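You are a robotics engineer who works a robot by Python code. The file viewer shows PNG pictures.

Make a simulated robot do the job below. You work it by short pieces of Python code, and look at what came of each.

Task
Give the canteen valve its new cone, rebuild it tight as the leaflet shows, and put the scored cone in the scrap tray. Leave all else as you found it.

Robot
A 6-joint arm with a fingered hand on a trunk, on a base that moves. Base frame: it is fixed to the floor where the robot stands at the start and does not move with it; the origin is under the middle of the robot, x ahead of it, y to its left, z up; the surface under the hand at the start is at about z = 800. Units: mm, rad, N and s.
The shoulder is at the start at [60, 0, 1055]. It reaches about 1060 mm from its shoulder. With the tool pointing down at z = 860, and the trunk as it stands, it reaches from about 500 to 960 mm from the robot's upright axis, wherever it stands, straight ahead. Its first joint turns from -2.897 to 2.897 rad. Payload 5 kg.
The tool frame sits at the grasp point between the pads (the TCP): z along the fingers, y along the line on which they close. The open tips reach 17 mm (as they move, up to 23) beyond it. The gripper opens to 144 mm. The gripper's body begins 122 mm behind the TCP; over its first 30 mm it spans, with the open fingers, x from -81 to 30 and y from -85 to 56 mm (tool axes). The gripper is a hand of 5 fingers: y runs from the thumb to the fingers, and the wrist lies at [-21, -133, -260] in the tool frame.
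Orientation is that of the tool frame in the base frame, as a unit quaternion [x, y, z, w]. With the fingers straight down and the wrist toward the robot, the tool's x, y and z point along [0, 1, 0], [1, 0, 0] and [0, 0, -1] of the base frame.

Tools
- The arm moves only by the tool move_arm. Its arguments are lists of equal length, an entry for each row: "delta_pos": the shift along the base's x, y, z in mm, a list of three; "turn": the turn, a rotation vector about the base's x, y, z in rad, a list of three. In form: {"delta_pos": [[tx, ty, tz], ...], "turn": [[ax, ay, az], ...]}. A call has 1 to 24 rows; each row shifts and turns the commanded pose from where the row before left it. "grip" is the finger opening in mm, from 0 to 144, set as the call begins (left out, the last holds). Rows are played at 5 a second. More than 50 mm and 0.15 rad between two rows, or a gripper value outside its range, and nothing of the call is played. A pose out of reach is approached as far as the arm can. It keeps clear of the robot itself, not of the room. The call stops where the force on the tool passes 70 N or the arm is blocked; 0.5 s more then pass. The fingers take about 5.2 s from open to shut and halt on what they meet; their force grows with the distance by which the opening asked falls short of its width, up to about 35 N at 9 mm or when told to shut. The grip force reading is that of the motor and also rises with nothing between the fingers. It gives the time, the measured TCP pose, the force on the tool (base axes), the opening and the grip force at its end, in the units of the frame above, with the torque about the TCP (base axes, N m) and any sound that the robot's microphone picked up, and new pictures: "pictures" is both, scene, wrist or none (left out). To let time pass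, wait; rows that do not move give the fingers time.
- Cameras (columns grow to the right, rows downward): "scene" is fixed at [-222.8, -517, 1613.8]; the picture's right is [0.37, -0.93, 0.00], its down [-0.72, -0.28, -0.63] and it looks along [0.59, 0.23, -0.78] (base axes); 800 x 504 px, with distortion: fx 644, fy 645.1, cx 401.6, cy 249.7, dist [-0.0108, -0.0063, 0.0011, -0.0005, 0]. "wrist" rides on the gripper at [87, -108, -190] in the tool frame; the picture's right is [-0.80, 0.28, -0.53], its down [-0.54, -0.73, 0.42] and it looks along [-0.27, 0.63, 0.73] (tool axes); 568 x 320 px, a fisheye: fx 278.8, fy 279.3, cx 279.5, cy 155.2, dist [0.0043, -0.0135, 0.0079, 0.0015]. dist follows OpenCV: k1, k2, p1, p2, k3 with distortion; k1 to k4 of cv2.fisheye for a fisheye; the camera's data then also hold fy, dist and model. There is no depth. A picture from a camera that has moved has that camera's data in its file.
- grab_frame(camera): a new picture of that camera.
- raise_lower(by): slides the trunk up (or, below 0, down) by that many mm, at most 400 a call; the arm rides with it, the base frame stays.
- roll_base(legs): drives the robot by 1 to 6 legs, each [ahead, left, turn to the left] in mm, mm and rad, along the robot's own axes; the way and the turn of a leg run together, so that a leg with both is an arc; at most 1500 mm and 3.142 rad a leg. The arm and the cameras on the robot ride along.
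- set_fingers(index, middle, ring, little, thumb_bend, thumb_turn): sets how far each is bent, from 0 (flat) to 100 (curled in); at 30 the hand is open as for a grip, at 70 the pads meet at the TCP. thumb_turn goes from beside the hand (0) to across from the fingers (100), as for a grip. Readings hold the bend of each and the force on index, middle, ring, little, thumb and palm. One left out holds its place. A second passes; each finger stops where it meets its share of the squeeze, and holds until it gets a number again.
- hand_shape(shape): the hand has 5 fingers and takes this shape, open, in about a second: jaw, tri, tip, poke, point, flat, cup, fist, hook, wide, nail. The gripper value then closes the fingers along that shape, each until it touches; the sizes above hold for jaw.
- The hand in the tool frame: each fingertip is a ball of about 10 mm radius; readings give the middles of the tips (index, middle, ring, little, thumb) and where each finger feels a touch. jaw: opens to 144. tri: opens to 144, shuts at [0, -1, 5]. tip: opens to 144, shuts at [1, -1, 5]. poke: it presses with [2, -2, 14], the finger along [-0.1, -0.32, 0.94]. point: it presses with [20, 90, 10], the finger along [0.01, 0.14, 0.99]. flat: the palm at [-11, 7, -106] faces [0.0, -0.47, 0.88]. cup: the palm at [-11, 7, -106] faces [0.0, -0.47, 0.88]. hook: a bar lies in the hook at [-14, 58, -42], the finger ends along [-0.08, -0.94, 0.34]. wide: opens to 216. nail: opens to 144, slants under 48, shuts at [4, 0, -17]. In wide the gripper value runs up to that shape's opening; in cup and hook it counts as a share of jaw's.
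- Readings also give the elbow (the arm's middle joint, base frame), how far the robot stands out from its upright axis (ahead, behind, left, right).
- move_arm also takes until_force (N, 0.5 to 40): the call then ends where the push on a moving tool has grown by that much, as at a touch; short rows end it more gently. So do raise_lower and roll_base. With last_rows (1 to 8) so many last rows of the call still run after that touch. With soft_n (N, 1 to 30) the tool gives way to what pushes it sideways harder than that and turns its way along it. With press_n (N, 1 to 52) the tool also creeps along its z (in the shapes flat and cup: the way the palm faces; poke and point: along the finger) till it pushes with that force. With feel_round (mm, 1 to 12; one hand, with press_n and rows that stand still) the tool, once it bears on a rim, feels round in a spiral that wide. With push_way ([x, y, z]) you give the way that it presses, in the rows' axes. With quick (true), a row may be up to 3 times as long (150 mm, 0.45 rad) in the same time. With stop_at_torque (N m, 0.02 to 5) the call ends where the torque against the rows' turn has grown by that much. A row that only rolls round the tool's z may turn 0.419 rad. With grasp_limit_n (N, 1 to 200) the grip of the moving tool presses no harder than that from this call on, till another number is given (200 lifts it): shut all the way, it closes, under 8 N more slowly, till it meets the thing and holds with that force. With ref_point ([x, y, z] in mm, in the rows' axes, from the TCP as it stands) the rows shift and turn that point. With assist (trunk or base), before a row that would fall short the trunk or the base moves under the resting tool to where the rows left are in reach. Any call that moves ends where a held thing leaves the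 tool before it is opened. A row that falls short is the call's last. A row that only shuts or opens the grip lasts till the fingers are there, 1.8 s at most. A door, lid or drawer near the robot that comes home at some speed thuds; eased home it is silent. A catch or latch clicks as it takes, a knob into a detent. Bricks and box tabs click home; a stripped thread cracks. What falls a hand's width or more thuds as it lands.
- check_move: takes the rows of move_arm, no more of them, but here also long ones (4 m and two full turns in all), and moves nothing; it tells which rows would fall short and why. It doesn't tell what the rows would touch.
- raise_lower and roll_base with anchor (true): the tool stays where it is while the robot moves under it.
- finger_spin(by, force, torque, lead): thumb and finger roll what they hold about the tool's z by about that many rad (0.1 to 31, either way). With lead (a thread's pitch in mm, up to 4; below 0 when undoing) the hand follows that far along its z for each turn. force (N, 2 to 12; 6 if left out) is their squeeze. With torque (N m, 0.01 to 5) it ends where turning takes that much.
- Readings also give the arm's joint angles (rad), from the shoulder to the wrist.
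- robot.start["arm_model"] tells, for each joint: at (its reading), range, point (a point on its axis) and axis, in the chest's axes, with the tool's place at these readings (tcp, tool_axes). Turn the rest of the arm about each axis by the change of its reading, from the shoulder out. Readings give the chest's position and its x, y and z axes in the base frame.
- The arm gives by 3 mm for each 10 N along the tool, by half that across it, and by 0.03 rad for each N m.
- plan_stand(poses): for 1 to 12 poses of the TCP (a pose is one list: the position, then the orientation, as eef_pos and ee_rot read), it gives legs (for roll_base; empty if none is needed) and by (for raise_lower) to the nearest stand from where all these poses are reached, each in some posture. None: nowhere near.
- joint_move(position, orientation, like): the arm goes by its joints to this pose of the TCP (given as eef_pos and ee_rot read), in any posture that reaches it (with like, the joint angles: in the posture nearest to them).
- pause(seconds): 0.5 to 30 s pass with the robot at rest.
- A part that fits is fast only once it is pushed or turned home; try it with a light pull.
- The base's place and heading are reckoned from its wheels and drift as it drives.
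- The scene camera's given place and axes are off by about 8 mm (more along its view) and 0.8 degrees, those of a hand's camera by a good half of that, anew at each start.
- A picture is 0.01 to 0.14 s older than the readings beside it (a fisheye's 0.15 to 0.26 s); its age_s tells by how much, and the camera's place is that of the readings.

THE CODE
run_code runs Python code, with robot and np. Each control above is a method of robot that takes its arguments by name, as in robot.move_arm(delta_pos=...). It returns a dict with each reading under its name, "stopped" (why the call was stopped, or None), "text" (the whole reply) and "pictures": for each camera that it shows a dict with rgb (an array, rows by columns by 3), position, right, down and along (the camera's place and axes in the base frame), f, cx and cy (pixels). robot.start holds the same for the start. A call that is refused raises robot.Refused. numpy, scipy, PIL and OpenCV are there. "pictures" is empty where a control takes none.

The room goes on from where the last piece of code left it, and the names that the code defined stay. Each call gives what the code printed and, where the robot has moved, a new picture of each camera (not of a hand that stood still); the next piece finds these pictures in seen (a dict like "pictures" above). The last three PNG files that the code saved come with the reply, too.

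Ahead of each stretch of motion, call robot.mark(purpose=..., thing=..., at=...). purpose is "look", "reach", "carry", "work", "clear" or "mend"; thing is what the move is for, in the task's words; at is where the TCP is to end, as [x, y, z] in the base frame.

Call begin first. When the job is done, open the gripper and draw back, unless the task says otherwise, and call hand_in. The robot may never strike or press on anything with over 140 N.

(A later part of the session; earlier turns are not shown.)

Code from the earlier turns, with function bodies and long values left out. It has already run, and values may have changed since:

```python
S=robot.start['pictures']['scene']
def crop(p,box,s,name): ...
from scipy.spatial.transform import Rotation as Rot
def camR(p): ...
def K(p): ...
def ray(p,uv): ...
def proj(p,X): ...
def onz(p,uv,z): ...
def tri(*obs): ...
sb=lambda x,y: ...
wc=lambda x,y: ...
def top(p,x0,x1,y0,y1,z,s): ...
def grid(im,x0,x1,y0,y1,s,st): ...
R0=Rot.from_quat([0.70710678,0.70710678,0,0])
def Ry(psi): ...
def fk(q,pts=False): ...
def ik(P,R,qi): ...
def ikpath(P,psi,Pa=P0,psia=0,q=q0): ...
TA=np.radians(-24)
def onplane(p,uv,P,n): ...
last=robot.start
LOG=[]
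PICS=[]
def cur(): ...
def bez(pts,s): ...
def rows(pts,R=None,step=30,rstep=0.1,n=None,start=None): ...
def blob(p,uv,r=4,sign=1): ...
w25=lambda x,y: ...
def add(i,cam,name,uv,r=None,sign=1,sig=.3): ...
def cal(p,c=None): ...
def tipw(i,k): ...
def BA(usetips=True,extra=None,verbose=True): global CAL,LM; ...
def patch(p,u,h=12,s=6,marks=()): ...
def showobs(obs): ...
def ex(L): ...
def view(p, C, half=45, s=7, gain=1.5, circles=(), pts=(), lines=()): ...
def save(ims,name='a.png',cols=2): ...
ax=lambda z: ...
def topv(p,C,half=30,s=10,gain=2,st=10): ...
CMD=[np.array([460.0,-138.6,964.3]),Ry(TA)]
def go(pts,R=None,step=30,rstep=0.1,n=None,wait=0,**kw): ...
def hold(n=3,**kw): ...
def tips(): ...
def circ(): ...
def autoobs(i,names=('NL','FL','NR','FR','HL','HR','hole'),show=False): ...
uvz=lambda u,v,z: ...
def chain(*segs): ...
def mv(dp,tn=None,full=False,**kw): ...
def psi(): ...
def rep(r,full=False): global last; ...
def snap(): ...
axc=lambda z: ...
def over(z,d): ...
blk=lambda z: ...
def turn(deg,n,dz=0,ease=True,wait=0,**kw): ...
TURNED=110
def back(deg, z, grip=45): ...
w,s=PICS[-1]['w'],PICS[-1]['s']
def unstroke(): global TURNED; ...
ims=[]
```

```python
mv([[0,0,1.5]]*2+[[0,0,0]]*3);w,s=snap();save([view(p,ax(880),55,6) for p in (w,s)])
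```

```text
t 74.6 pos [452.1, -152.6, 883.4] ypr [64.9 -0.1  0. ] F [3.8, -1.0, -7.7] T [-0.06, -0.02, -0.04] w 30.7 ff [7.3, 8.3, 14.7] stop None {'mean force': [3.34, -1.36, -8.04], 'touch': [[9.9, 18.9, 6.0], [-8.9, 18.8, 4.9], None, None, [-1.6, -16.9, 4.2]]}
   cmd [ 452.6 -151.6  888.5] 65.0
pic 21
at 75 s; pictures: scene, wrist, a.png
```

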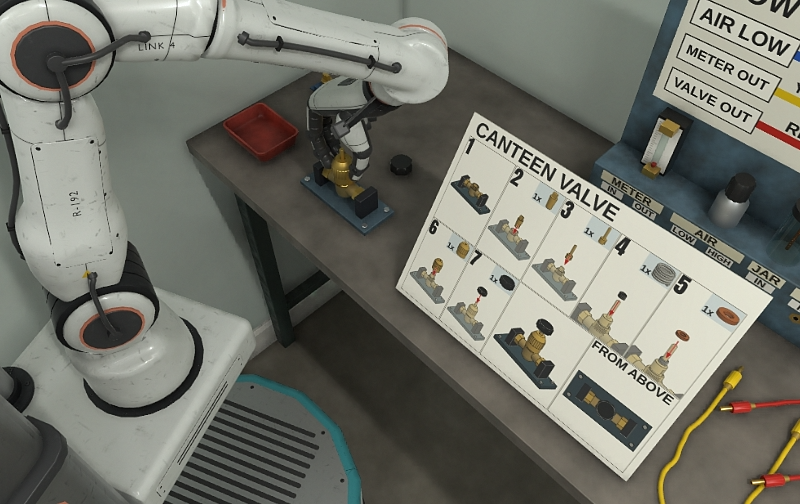

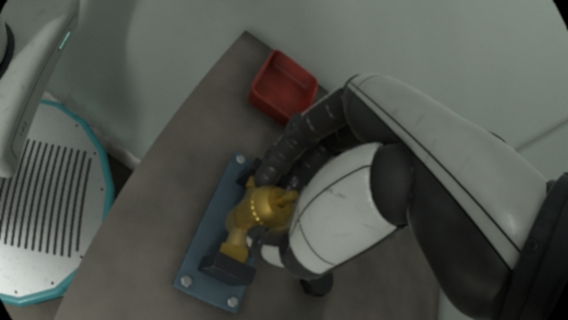

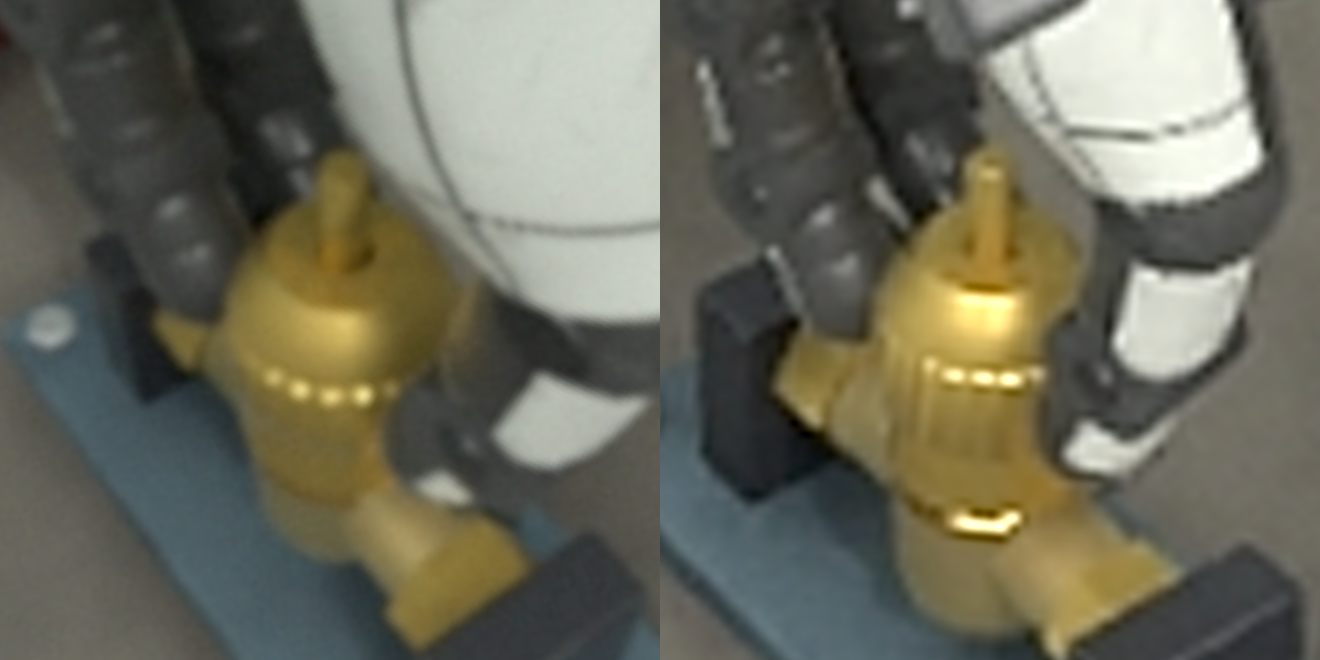

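```python
def unstroke():
    global TURNED
    back(-55,881+TURNED/360*1.5)
    hold(4,grip=0,grasp_limit_n=18)
    turn(120,9,4.2,wait=3,stop_at_torque=1.0);TURNED+=120
    snap();return last['mean force'][2]
ims=[]
for k in range(4):
    fz=unstroke();print('==',TURNED,fz);ims.append(view(PICS[-1]['s'],ax(880),45,5))
    if fz>-2.5 or last.get('heard') or last['stopped']: break
save(ims,cols=2)
```

```text
t 79.7 pos [450.5, -145.7, 882.9] ypr [-55.   -0.2   0.4] F [-1.0, -0.5, 0.2] T [-0.02, -0.02, -0.02] w 46.4 ff [0.0, 0.0, 0.1] stop None {}
   cmd [ 451.7 -147.5  883.3] -55.0
t 82.0 pos [450.7, -145.9, 881.6] ypr [-54.8  -0.2   0.2] F [0.7, 1.0, 0.1] T [-0.04, 0.0, 0.01] w 32.1 ff [9.0, 6.9, 16.9] stop None {'mean force': [-0.22, 0.15, 0.15], 'touch': [[9.5, 20.7, 4.9], [-7.4, 21.2, 5.1], None, None, [-0.2, -15.0, 3.6]]}
   cmd [ 451.7 -147.5  883.3] -55.0
t 85.3 pos [451.6, -152.6, 882.3] ypr [64.7 -0.1 -0.2] F [-0.1, -2.9, -8.4] T [0.02, -0.03, 0.01] w 31.6 ff [7.5, 6.3, 15.2] stop None {'mean force': [-1.21, -1.94, -7.42], 'touch': [[9.5, 20.2, 4.7], [-7.7, 21.0, 4.3], None, None, [-0.3, -16.2, 4.5]]}
   cmd [ 452.6 -151.6  887.5] 65.0
pic 22
== 680 -7.42
t 90.4 pos [450.5, -147.3, 883.1] ypr [-55.1  -0.1   0.1] F [-0.2, 0.0, 0.6] T [-0.02, 0.03, 0.01] w 44.8 ff [0.0, 0.0, 0.0] stop None {}
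   cmd [ 451.7 -147.5  883.8] -55.0
t 92.3 pos [450.4, -147.5, 882.8] ypr [-55.   -0.1  -0. ] F [1.2, -0.8, 0.2] T [-0.05, -0.04, -0.05] w 31.5 ff [7.8, 5.1, 12.3] stop None {'mean force': [0.43, -0.82, -0.05], 'touch': [[9.4, 19.4, 6.2], [-7.9, 20.2, 4.9], None, None, [-0.7, -17.5, 4.0]]}
   cmd [ 451.7 -147.5  883.8] -55.0
t 95.5 pos [451.7, -151.7, 883.8] ypr [65.  -0.1  0. ] F [1.7, -0.5, -7.2] T [-0.05, -0.01, -0.04] w 30.2 ff [8.3, 7.3, 15.3] stop None {'mean force': [0.99, -1.7, -6.69], 'touch': [[9.1, 18.6, 6.7], [-8.5, 20.1, 5.4], None, None, [-1.0, -17.2, 3.7]]}
   cmd [ 452.6 -151.6  888. ] 65.0
pic 23
== 800 -6.69
t 100.7 pos [451.1, -147.9, 883.1] ypr [-55.3  -0.3   0. ] F [0.0, 0.6, 0.0] T [0.0, -0.02, -0.01] w 45.0 ff [0.1, 0.0, 0.0] stop None {}
   cmd [ 451.7 -147.5  884.3] -55.0
t 102.6 pos [451.5, -147.8, 883.7] ypr [-55.1  -0.2  -0.1] F [1.5, -1.1, -0.1] T [-0.04, -0.05, 0.01] w 31.0 ff [8.9, 7.3, 14.8] stop None {'mean force': [1.16, -1.36, -0.13], 'touch': [[8.9, 20.5, 6.3], [-9.2, 18.8, 5.0], None, None, [-0.5, -16.1, 4.2]]}
   cmd [ 451.7 -147.5  884.3] -55.0
t 105.8 pos [452.7, -152.3, 884.6] ypr [64.9 -0.1  0.1] F [4.3, -1.9, -6.5] T [-0.03, -0.02, 0.0] w 30.1 ff [7.3, 8.4, 15.1] stop None {'mean force': [2.36, -1.65, -6.58], 'touch': [[9.4, 18.9, 6.5], [-8.6, 19.4, 5.5], None, None, [-1.5, -17.5, 3.1]]}
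   cmd [ 452.6 -151.6  888.5] 65.0
pic 24
== 920 -6.58
t 111.0 pos [449.3, -145.6, 883.0] ypr [-55.3  -0.    0.1] F [0.7, -0.6, -0.7] T [-0.01, 0.02, -0.01] w 44.5 ff [0.0, 0.0, 0.0] stop None {}
   cmd [ 451.7 -147.5  884.8] -55.0
t 113.0 pos [449.6, -145.0, 885.1] ypr [-55.1   0.   -0.1] F [0.9, 0.5, -1.1] T [-0.03, -0.04, 0.01] w 33.8 ff [8.3, 6.7, 14.3] stop None {'mean force': [0.5, -0.49, -0.1], 'touch': [[8.7, 20.9, 4.7], [-9.3, 20.3, 5.8], None, None, [0.7, -15.4, 4.7]]}
   cmd [ 451.7 -147.5  884.8] -55.0
t 116.3 pos [450.8, -153.5, 885.5] ypr [64.8 -0.4 -0.1] F [-4.1, -2.1, -5.3] T [-0.02, 0.03, 0.0] w 32.5 ff [7.4, 5.6, 15.7] stop None {'mean force': [-3.68, -2.35, -6.49], 'touch': [[8.5, 21.2, 4.7], [-9.3, 20.5, 4.4], None, None, [1.0, -16.5, 3.7]]}
   cmd [ 452.6 -151.6  889. ] 65.0
pic 25
== 1040 -6.49
at 116 s; pictures: scene, wrist, a.png
```

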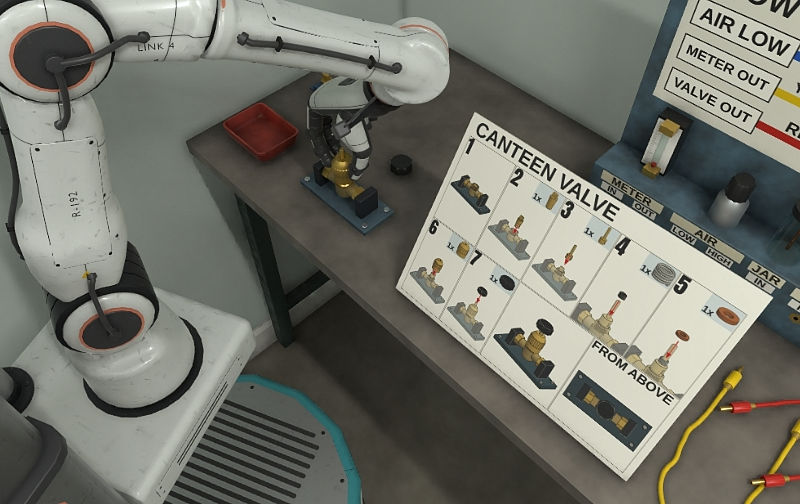

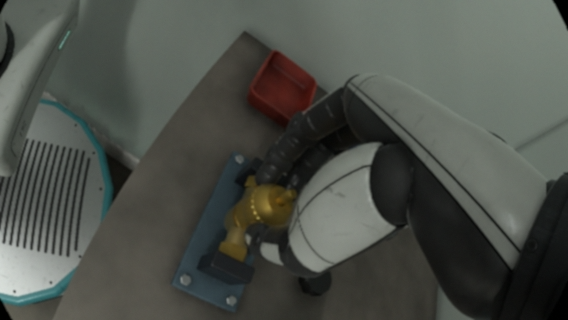

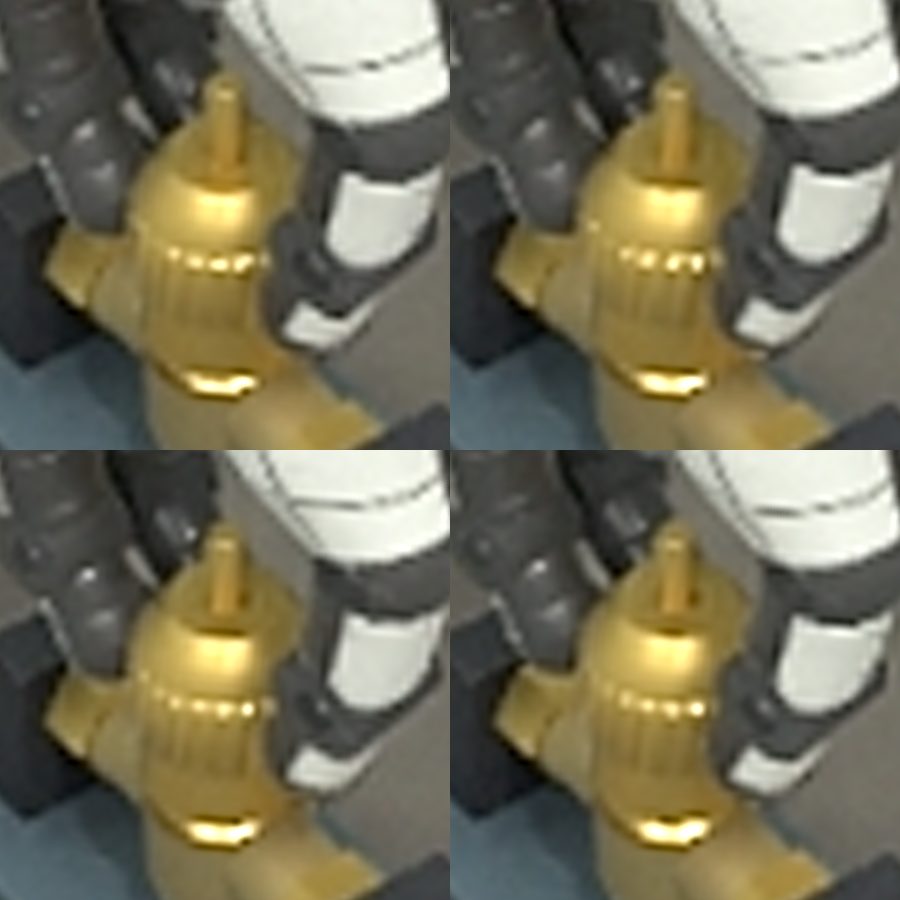

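```python
ims=[]
for k in range(4):
    fz=unstroke();print('==',TURNED,fz);ims.append(view(PICS[-1]['s'],ax(880),45,5))
    if fz>-2.5 or last.get('heard') or last['stopped']: break
save(ims,cols=2)
```

```text
t 121.4 pos [451.6, -146.9, 884.6] ypr [-55.6  -0.1   0.3] F [-0.4, -0.1, 0.5] T [0.07, -0.04, 0.01] w 45.3 ff [0.1, 0.0, 0.0] stop None {}
   cmd [ 451.7 -147.5  885.3] -55.0
t 123.5 pos [451.7, -147.3, 884.3] ypr [-55.3   0.1   0. ] F [0.5, -1.5, -0.4] T [-0.03, -0.07, -0.05] w 31.5 ff [5.3, 5.9, 9.3] stop None {'mean force': [0.29, -1.08, 0.07], 'touch': [[8.9, 20.2, 5.9], [-8.2, 20.5, 4.9], None, None, [0.6, -16.1, 3.7]]}
   cmd [ 451.7 -147.5  885.3] -55.0
t 126.7 pos [452.4, -151.5, 885.9] ypr [65.2  0.   0.2] F [1.1, -3.4, -6.6] T [-0.06, 0.01, -0.06] w 30.7 ff [7.4, 8.7, 15.8] stop None {'mean force': [1.09, -2.87, -6.87], 'touch': [[9.3, 19.6, 6.5], [-7.9, 19.9, 5.0], None, None, [0.5, -15.1, 4.5]]}
   cmd [ 452.6 -151.6  889.5] 65.0
pic 26
== 1160 -6.87
t 131.8 pos [451.1, -147.6, 883.8] ypr [-55.6  -0.2   0.3] F [-0.8, 0.7, 0.1] T [-0.01, -0.01, -0.01] w 45.5 ff [0.1, 0.1, 0.0] stop None {}
   cmd [ 451.7 -147.5  885.8] -55.0
t 133.8 pos [451.2, -147.5, 883.3] ypr [-55.3  -0.1   0.2] F [1.4, -0.9, 0.3] T [-0.05, -0.04, -0.05] w 31.4 ff [8.0, 6.8, 15.3] stop None {'mean force': [0.35, -0.69, -0.04], 'touch': [[10.0, 20.1, 5.4], [-9.0, 20.4, 4.7], None, None, [-0.6, -15.6, 3.6]]}
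   cmd [ 451.7 -147.5  885.8] -55.0
t 137.0 pos [450.9, -151.3, 885.2] ypr [64.7 -0.1 -0.1] F [0.8, -2.0, -6.1] T [0.0, 0.0, -0.08] w 30.2 ff [8.1, 8.7, 15.0] stop None {'mean force': [-0.15, -0.84, -7.3], 'touch': [[11.1, 18.1, 6.3], [-9.7, 19.6, 4.9], None, None, [0.3, -15.8, 3.8]]}
   cmd [ 452.6 -151.6  890. ] 65.0
pic 27
== 1280 -7.3
t 142.1 pos [449.9, -146.6, 885.9] ypr [-55.6   0.    0.4] F [-1.3, 0.2, 0.4] T [-0.01, -0.01, -0.02] w 45.2 ff [0.0, 0.1, 0.1] stop None {}
   cmd [ 451.7 -147.5  886.3] -55.0
t 144.4 pos [450.2, -146.6, 885.4] ypr [-55.3   0.    0. ] F [0.9, -1.2, -0.2] T [-0.02, -0.04, 0.03] w 32.6 ff [8.1, 7.4, 15.0] stop None {'mean force': [0.73, -1.08, 0.3], 'touch': [[9.4, 20.9, 4.9], [-9.3, 19.8, 4.7], None, None, [-0.1, -15.9, 3.7]]}
   cmd [ 451.7 -147.5  886.3] -55.0
t 147.6 pos [450.9, -152.9, 887.3] ypr [64.7  0.   0.1] F [2.2, -1.5, -4.5] T [-0.01, -0.01, -0.04] w 31.1 ff [7.6, 8.6, 15.3] stop None {'mean force': [0.93, -1.34, -5.29], 'touch': [[9.6, 19.2, 5.5], [-9.7, 20.6, 6.4], None, None, [0.5, -15.6, 3.8]]}
   cmd [ 452.6 -151.6  890.5] 65.0
pic 28
== 1400 -5.29
t 152.7 pos [449.3, -147.1, 887.1] ypr [-55.4  -0.2   0.2] F [0.9, -0.7, -0.7] T [-0.02, 0.01, -0.02] w 45.3 ff [0.0, 0.0, 0.0] stop None {}
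   cmd [ 451.7 -147.5  886.8] -55.0
t 154.7 pos [449.2, -146.2, 886.1] ypr [-55.2   0.   -0.1] F [-0.1, -1.4, 0.3] T [-0.04, -0.01, -0.01] w 31.6 ff [4.9, 6.3, 10.6] stop None {'mean force': [0.17, -0.67, 0.11], 'touch': [[8.6, 21.7, 6.3], [-8.0, 19.5, 5.9], None, None, [-0.2, -15.9, 4.6]]}
   cmd [ 451.7 -147.5  886.8] -55.0
t 157.9 pos [450.9, -150.7, 890.3] ypr [64.7 -0.2  0.3] F [0.0, 0.5, -1.6] T [-0.01, -0.01, 0.02] w 32.2 ff [7.8, 8.0, 15.2] stop None {'mean force': [0.07, -0.08, -2.08], 'touch': [[9.1, 21.3, 4.6], [-9.2, 19.7, 5.4], None, None, [0.0, -14.7, 3.9]]}
   cmd [ 452.6 -151.6  891. ] 65.0
pic 29
== 1520 -2.08
at 158 s; pictures: scene, wrist, a.png
```

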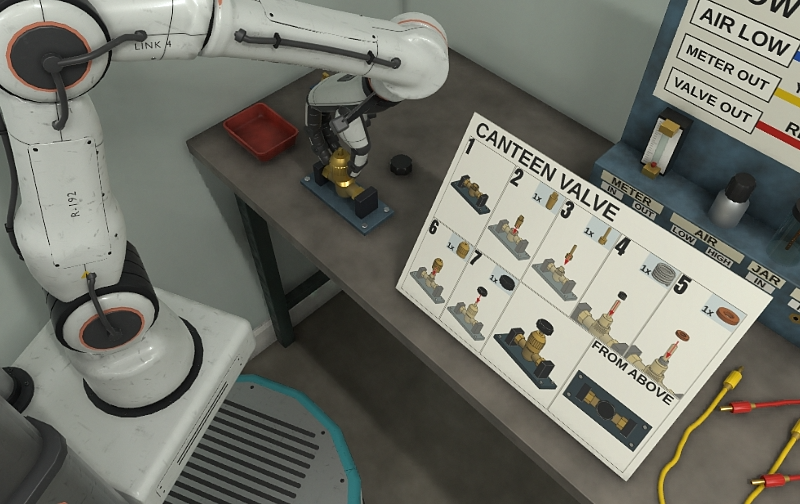

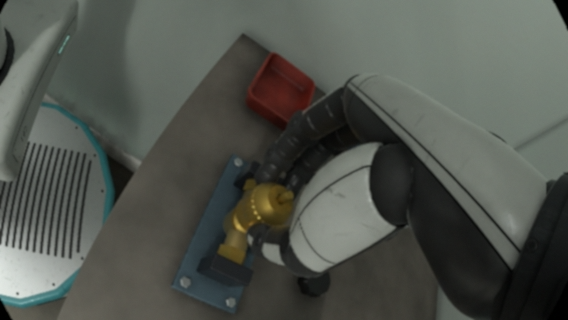

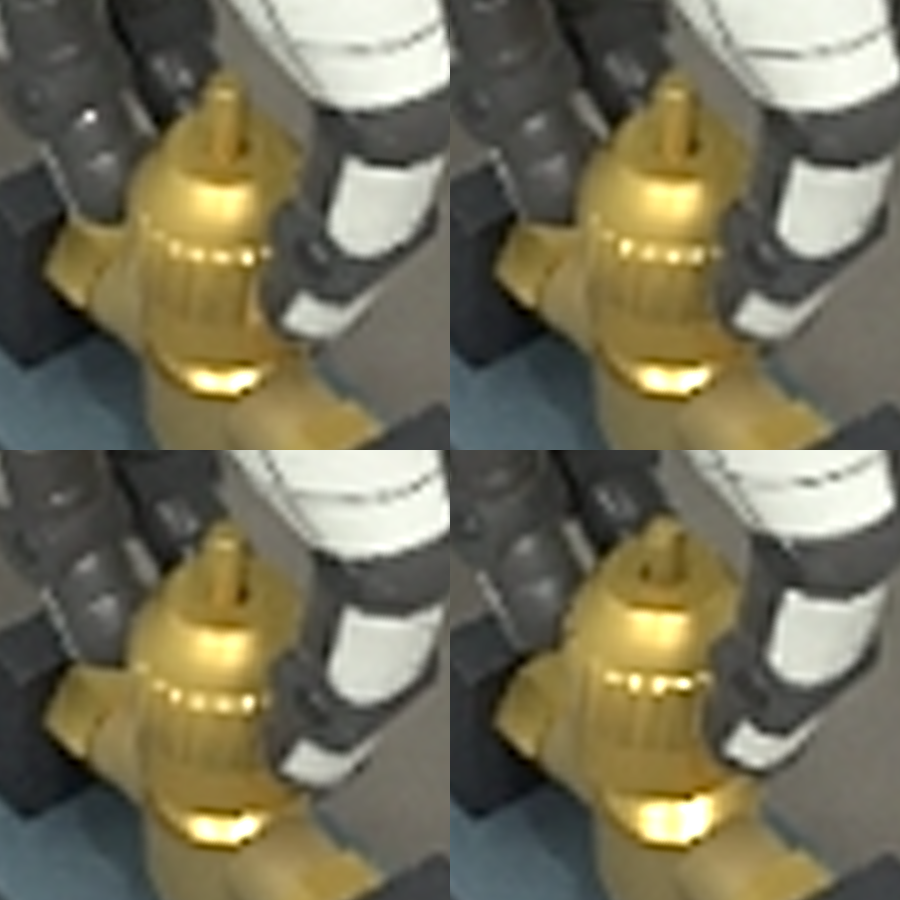

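```python
BP=uvz(585,112,830)
robot.mark(purpose='carry',thing='valve bonnet, to a clear spot on the bench',at=BP.tolist())
mv([[.5,-.7,2],[0,0,3],[0,0,4],[0,0,5],[0,0,6],[0,0,8],[0,0,10],[0,0,12],[0,0,12],[0,0,12],[0,0,8]]+[[0,0,0]]*3)
w,s=snap();save([view(p,ax(905),82.5,4) for p in (w,s)])
```

```text
t 160.8 pos [450.5, -152.2, 973.1] ypr [64.6 -0.1  0.2] F [-0.4, 0.7, -1.0] T [-0.03, 0.03, -0.02] w 32.2 ff [7.7, 8.1, 15.0] stop None {'mean force': [-0.49, 0.16, -1.65], 'touch': [[8.6, 20.8, 5.4], [-7.3, 20.0, 4.6], None, None, [-0.1, -15.0, 4.0]]}
   cmd [ 453.1 -152.3  973. ] 65.0
pic 30
at 161 s; pictures: scene, wrist, a.png
```

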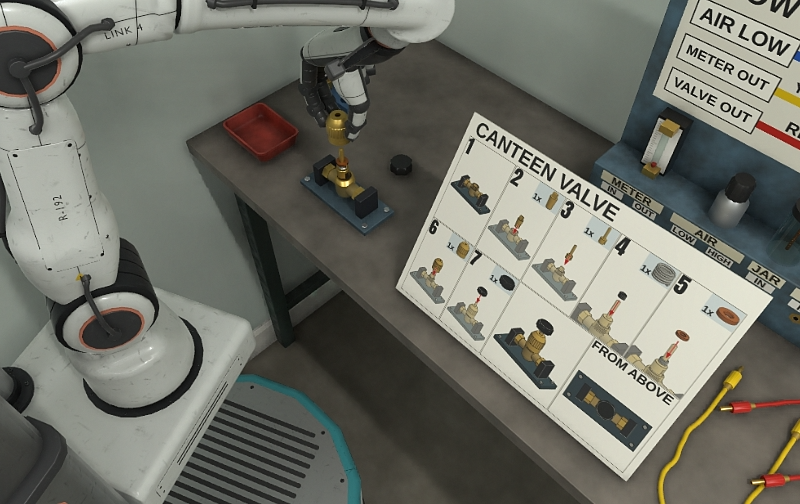

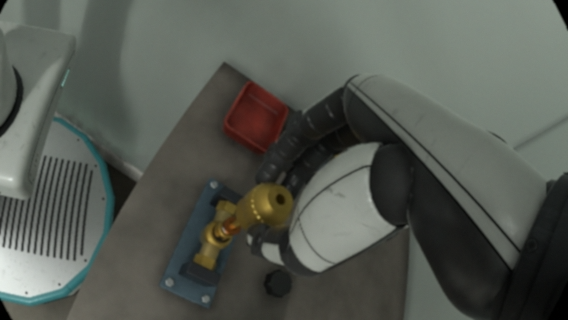

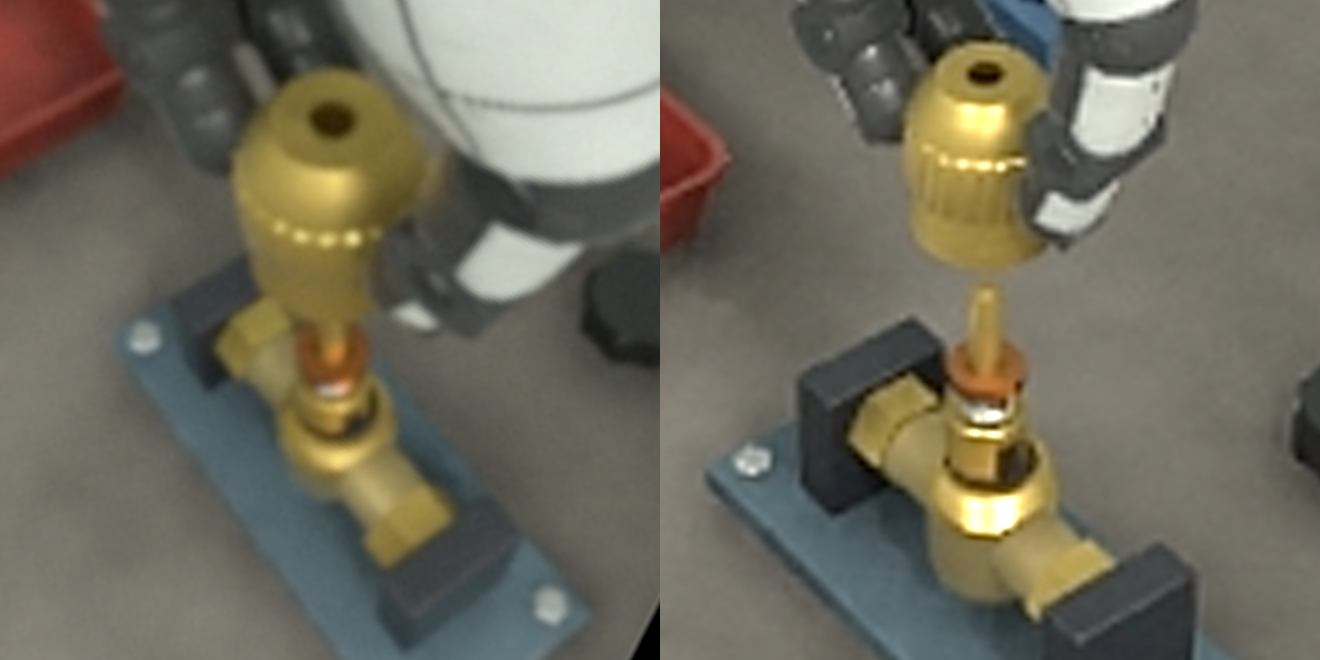

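```python
rw=rows([BP+[0,0,190],BP+[0,0,9]],Ry(TA),30,.17,start=tuple(CMD));c=robot.check_move(**rw)['text'];print(c,np.abs(rw['turn']).max())
go([BP+[0,0,190],BP+[0,0,9]],Ry(TA),30,.145)
mv([[0,0,-1.5]]*12,until_force=3.5)
hold(3);w,s=snap();save([view(p,CMD[0],55,6) for p in (w,s)])
```

```text
every row is in reach
fingertips at the last pose, as now bent (base frame): [[609.0, -135.0, 833.0], [598.0, -157.0, 833.0], [558.0, -165.0, 931.0], [549.0, -180.0, 939.0], [556.0, -125.0, 834.0]] 0.15809171709780587
t 164.2 pos [577.8, -134.6, 838.8] ypr [-24.1  -0.2   0. ] F [-0.3, -0.2, -1.2] T [0.01, 0.06, -0.03] w 31.3 ff [7.8, 8.6, 15.4] stop None {'touch': [[8.3, 22.1, 4.9], [-7.9, 20.7, 7.2], None, None, [-0.5, -14.5, 4.4]]}
   cmd [ 580.  -135.6  839. ] -24.0
t 166.4 pos [578.6, -135.6, 830.3] ypr [-23.9  -0.3   0.1] F [0.6, 1.0, 0.5] T [-0.05, -0.04, 0.02] w 31.6 ff [8.3, 8.8, 15.7] stop stopped in row 8: the force on the tool changed by as much as was asked; the commanded pose now lies on the row's line, as far along as the tool got {'touch': [[8.8, 22.7, 5.1], [-7.7, 20.0, 5.7], None, None, [-0.4, -15.6, 3.8]], 'stopped in row 8': "the force on the tool changed by as much as was asked; the commanded pose now lies on the row's line, as far along as the tool got"}
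   cmd [ 580.  -135.6  830.3] -24.0
t 167.0 pos [578.6, -135.6, 830.3] ypr [-23.9  -0.3   0.1] F [-0.7, 0.5, -0.5] T [0.01, -0.02, 0.03] w 31.6 ff [8.3, 8.9, 15.7] stop None {'mean force': [0.06, 0.44, -0.71], 'touch': [[9.2, 22.1, 4.7], [-8.1, 19.6, 6.7], None, None, [-0.2, -15.8, 4.6]]}
   cmd [ 580.  -135.6  830.3] -24.0
pic 31
at 167 s; pictures: scene, wrist, a.png
```

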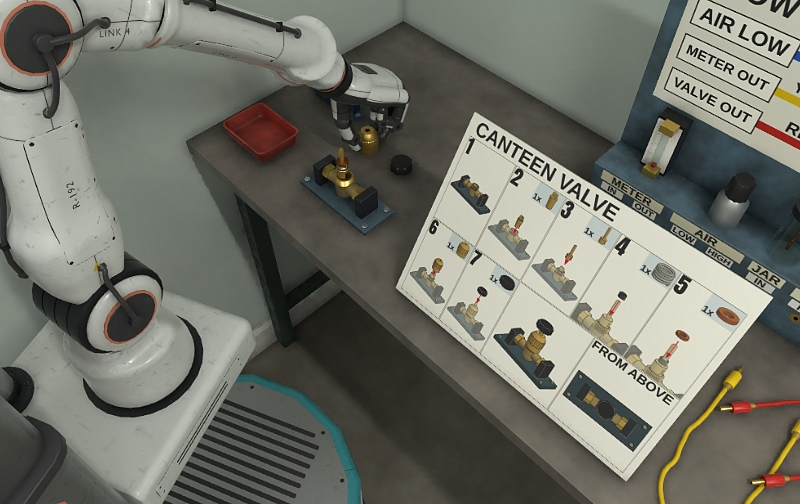

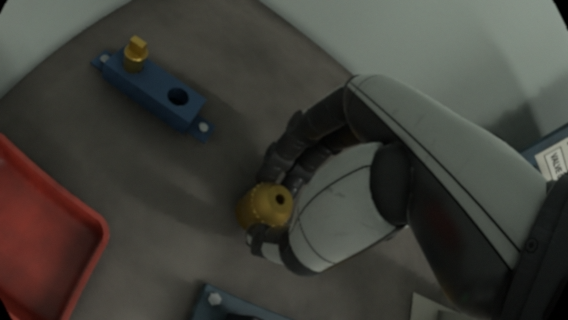

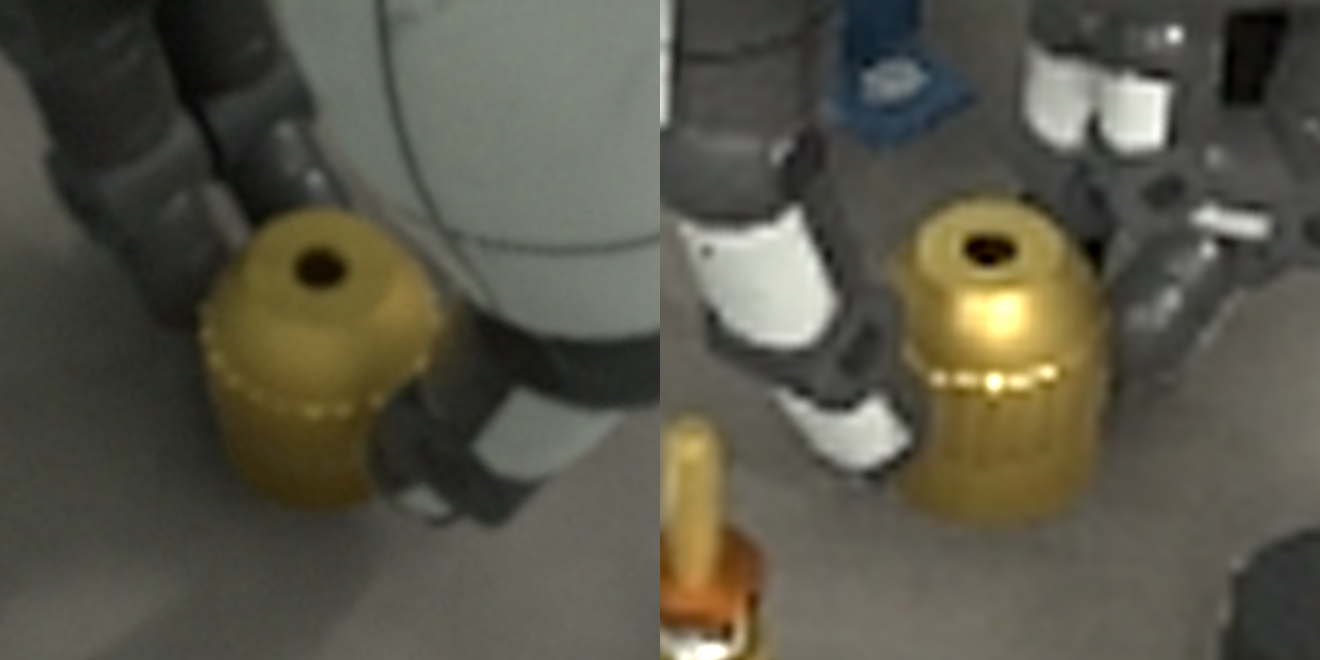

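```python
def rep(r,full=False):
    global last; last=r; LOG.append({k:v for k,v in r.items() if k!='pictures'})
    e=(Rot.from_quat(r['ee_rot'])*R0.inv()).as_euler('ZYX',degrees=True).round(1)
    if full: print(r['text'])
    else:
        known=set(robot.start.keys())
        print('t',r['clock'],'pos',r['eef_pos'],'ypr',e,'F',r['contact_force'],'T',r['wrist_torque'],'w',r['width'],'ff',[r['finger forces'][i] for i in(0,1,4)],'stop',r['stopped'],{k:v for k,v in r.items() if k not in known and not k.startswith('joints allow') and not k.startswith('stopped')})
    return r
BPz=830.3
robot.mark(purpose='clear',thing='valve bonnet',at=(CMD[0]+[0,0,70]).tolist())
hold(3,grip=52);snap()
robot.mark(purpose='reach',thing='valve spindle with its spring and washer',at=axc(910).tolist())
go([CMD[0]+[0,0,180],axc(1000),axc(962)],None,35,wait=3)
w,s=snap();save([view(p,ax(885),45,7,pts=[ax(z) for z in range(850,921,10)]) for p in (w,s,PICS[30]['w'],PICS[31]['s'])])
CN=np.array([693,0,850.])
save([view(p,CN-[5,10,10],45,7) for p in (PICS[32]['w'],PICS[13]['w'],PICS[9]['w'],S)],'b.png')
```

```text
t 168.9 pos [579.6, -134.3, 830.9] ypr [-23.9  -0.3   0.1] F [-0.8, 1.3, 0.2] T [0.0, 0.0, -0.01] w 52.3 ff [0.1, 0.0, 0.0] stop None {'mean force': [0.3, -0.02, -0.16]}
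   cmd [ 580.  -135.6  830.3] -24.0
pic 32
t 171.7 pos [451.3, -148.5, 961.7] ypr [-24.   -0.4  -0.1] F [0.2, 0.0, -0.2] T [0.0, 0.04, -0.02] w 52.3 ff [0.0, 0.0, 0.0] stop None {'mean force': [-0.2, -0.09, -0.12]}
   cmd [ 453.3 -149.3  962. ] -24.0
pic 33
at 172 s; pictures: scene, wrist, a.png, b.png
```

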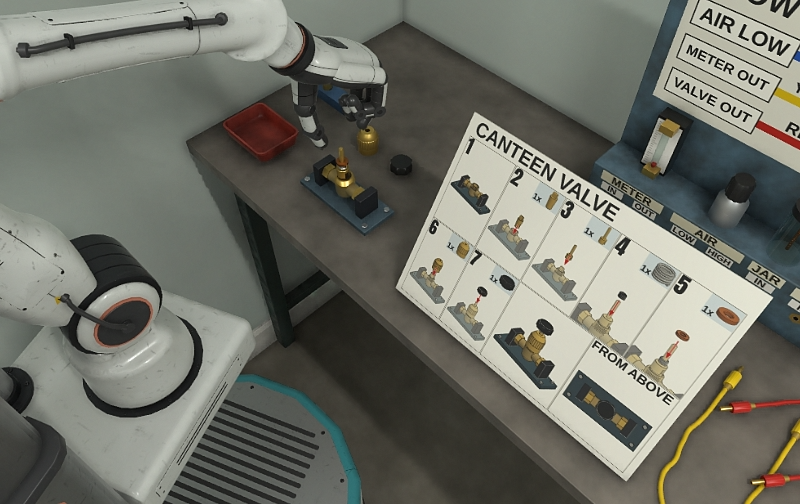

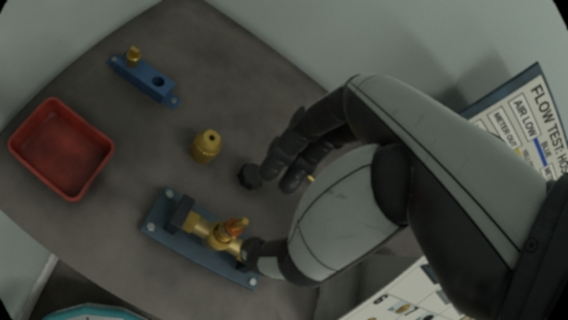

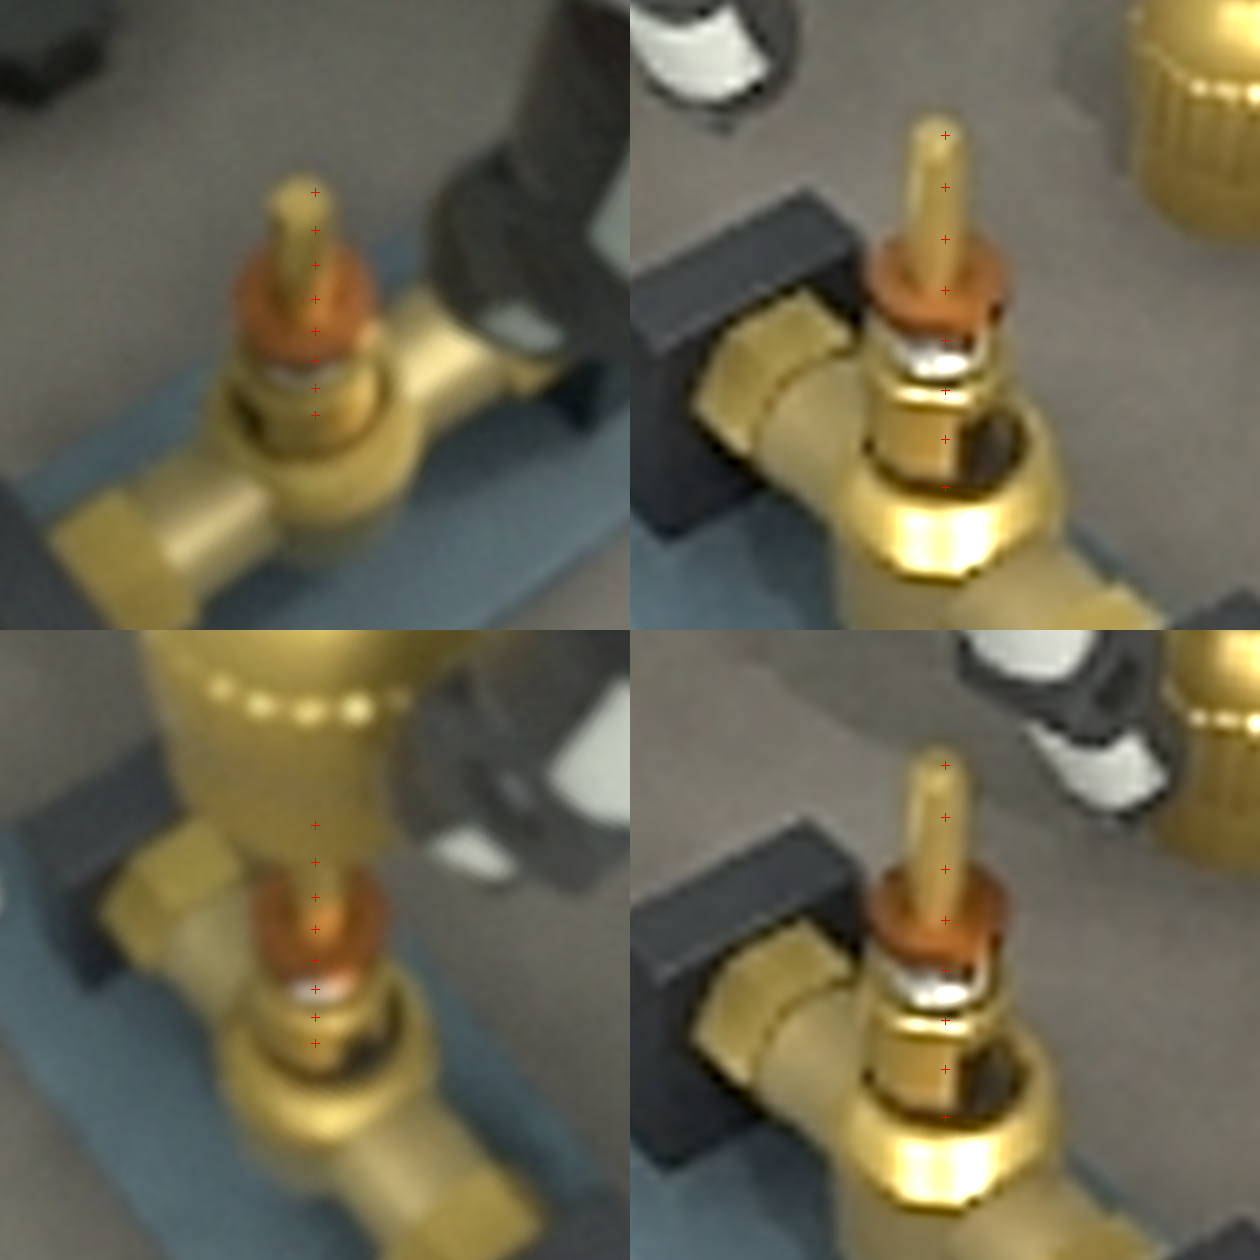

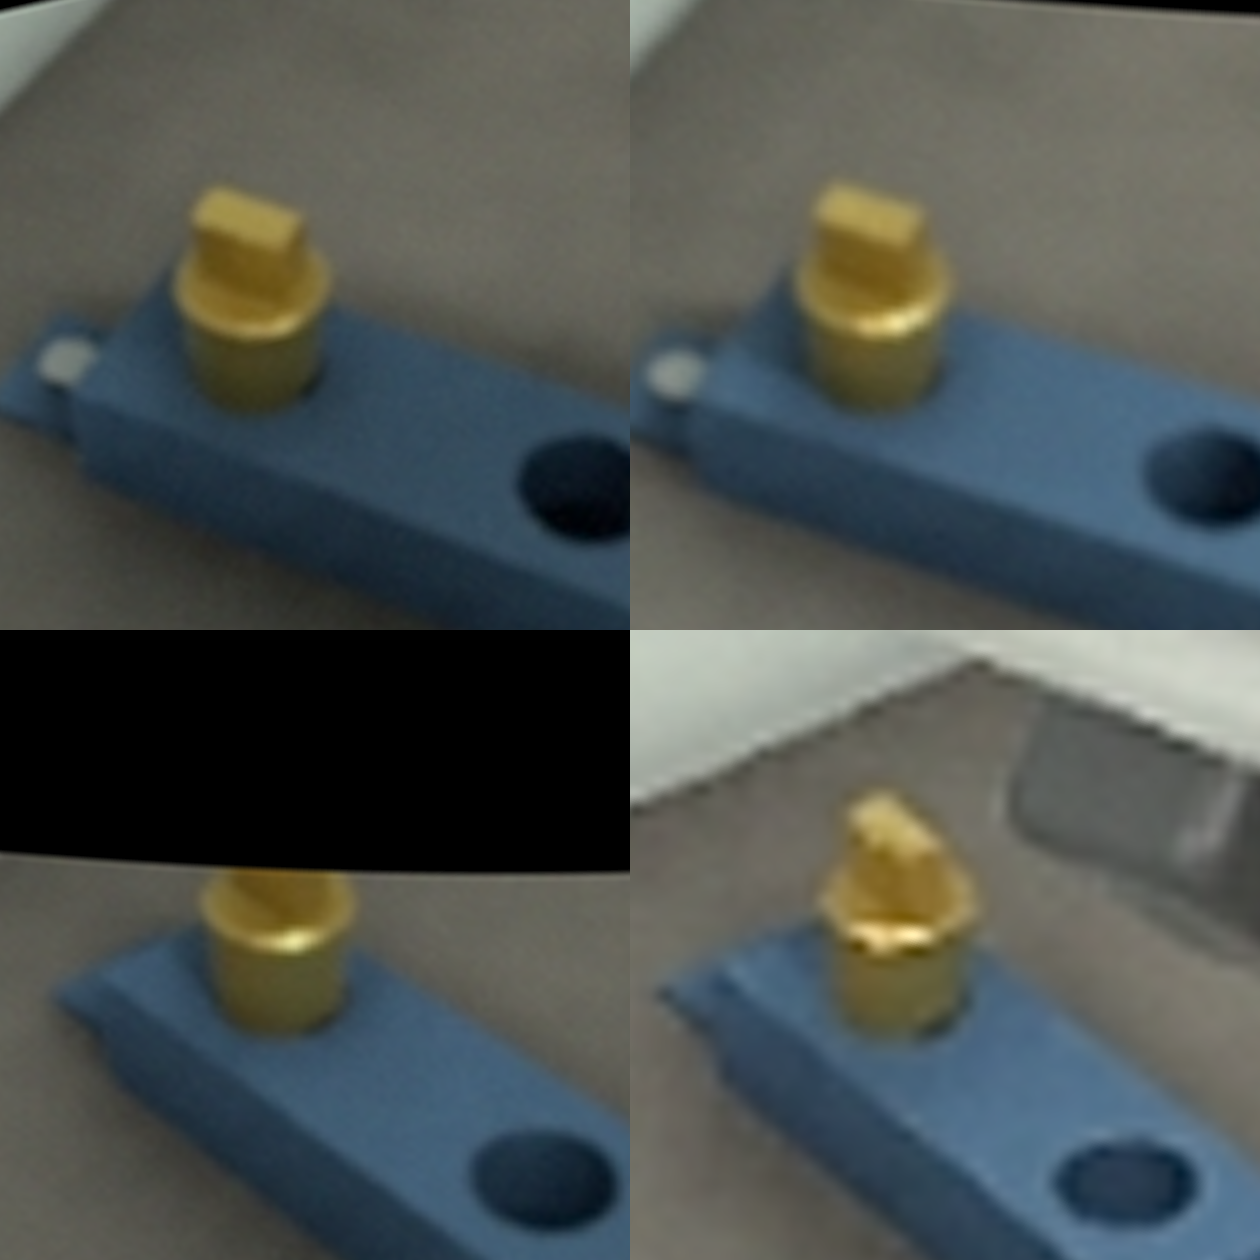

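```python
def cand(i,tol=4.0):
    p=PICS[i]['w'];out=[]
    for n in ('NL','FL','NR','FR','HL','HR','hole'):
        u=proj(cal(p),LM[n])[0];D=np.linalg.norm(LM[n]-p['position'])
        if not(9<u[0]<559 and 9<u[1]<311): continue
        r=279/D*dict(N=7.5,F=7.5,H=7,h=13)[n[0]]
        try:
            with np.errstate(all='ignore'): b=blob(p,u,r,-1 if n=='hole' else 1)
        except Exception: continue
        if not(np.isfinite(b).all() and np.linalg.norm(b-u)<tol): continue
        t=np.linspace(0,2*np.pi,16,endpoint=False)
        ring=np.array([p['rgb'][int(np.clip(round(b[1]+r*.9*np.sin(a)),0,319)),int(np.clip(round(b[0]+r*.9*np.cos(a)),0,567))] for a in t]).astype(float)
        if np.mean(ring[:,2]>ring[:,0]*1.15)>.75: out.append((i,'w',n,b,.35))
    return out
NEW=[o for i in (5,6,9,12,13,14,15,16,17,19,21,24,27,29,30,31,32,33) for o in cand(i)]
print(len(NEW));showobs(NEW)
```

```text
60
at 172 s; pictures: a.png
```

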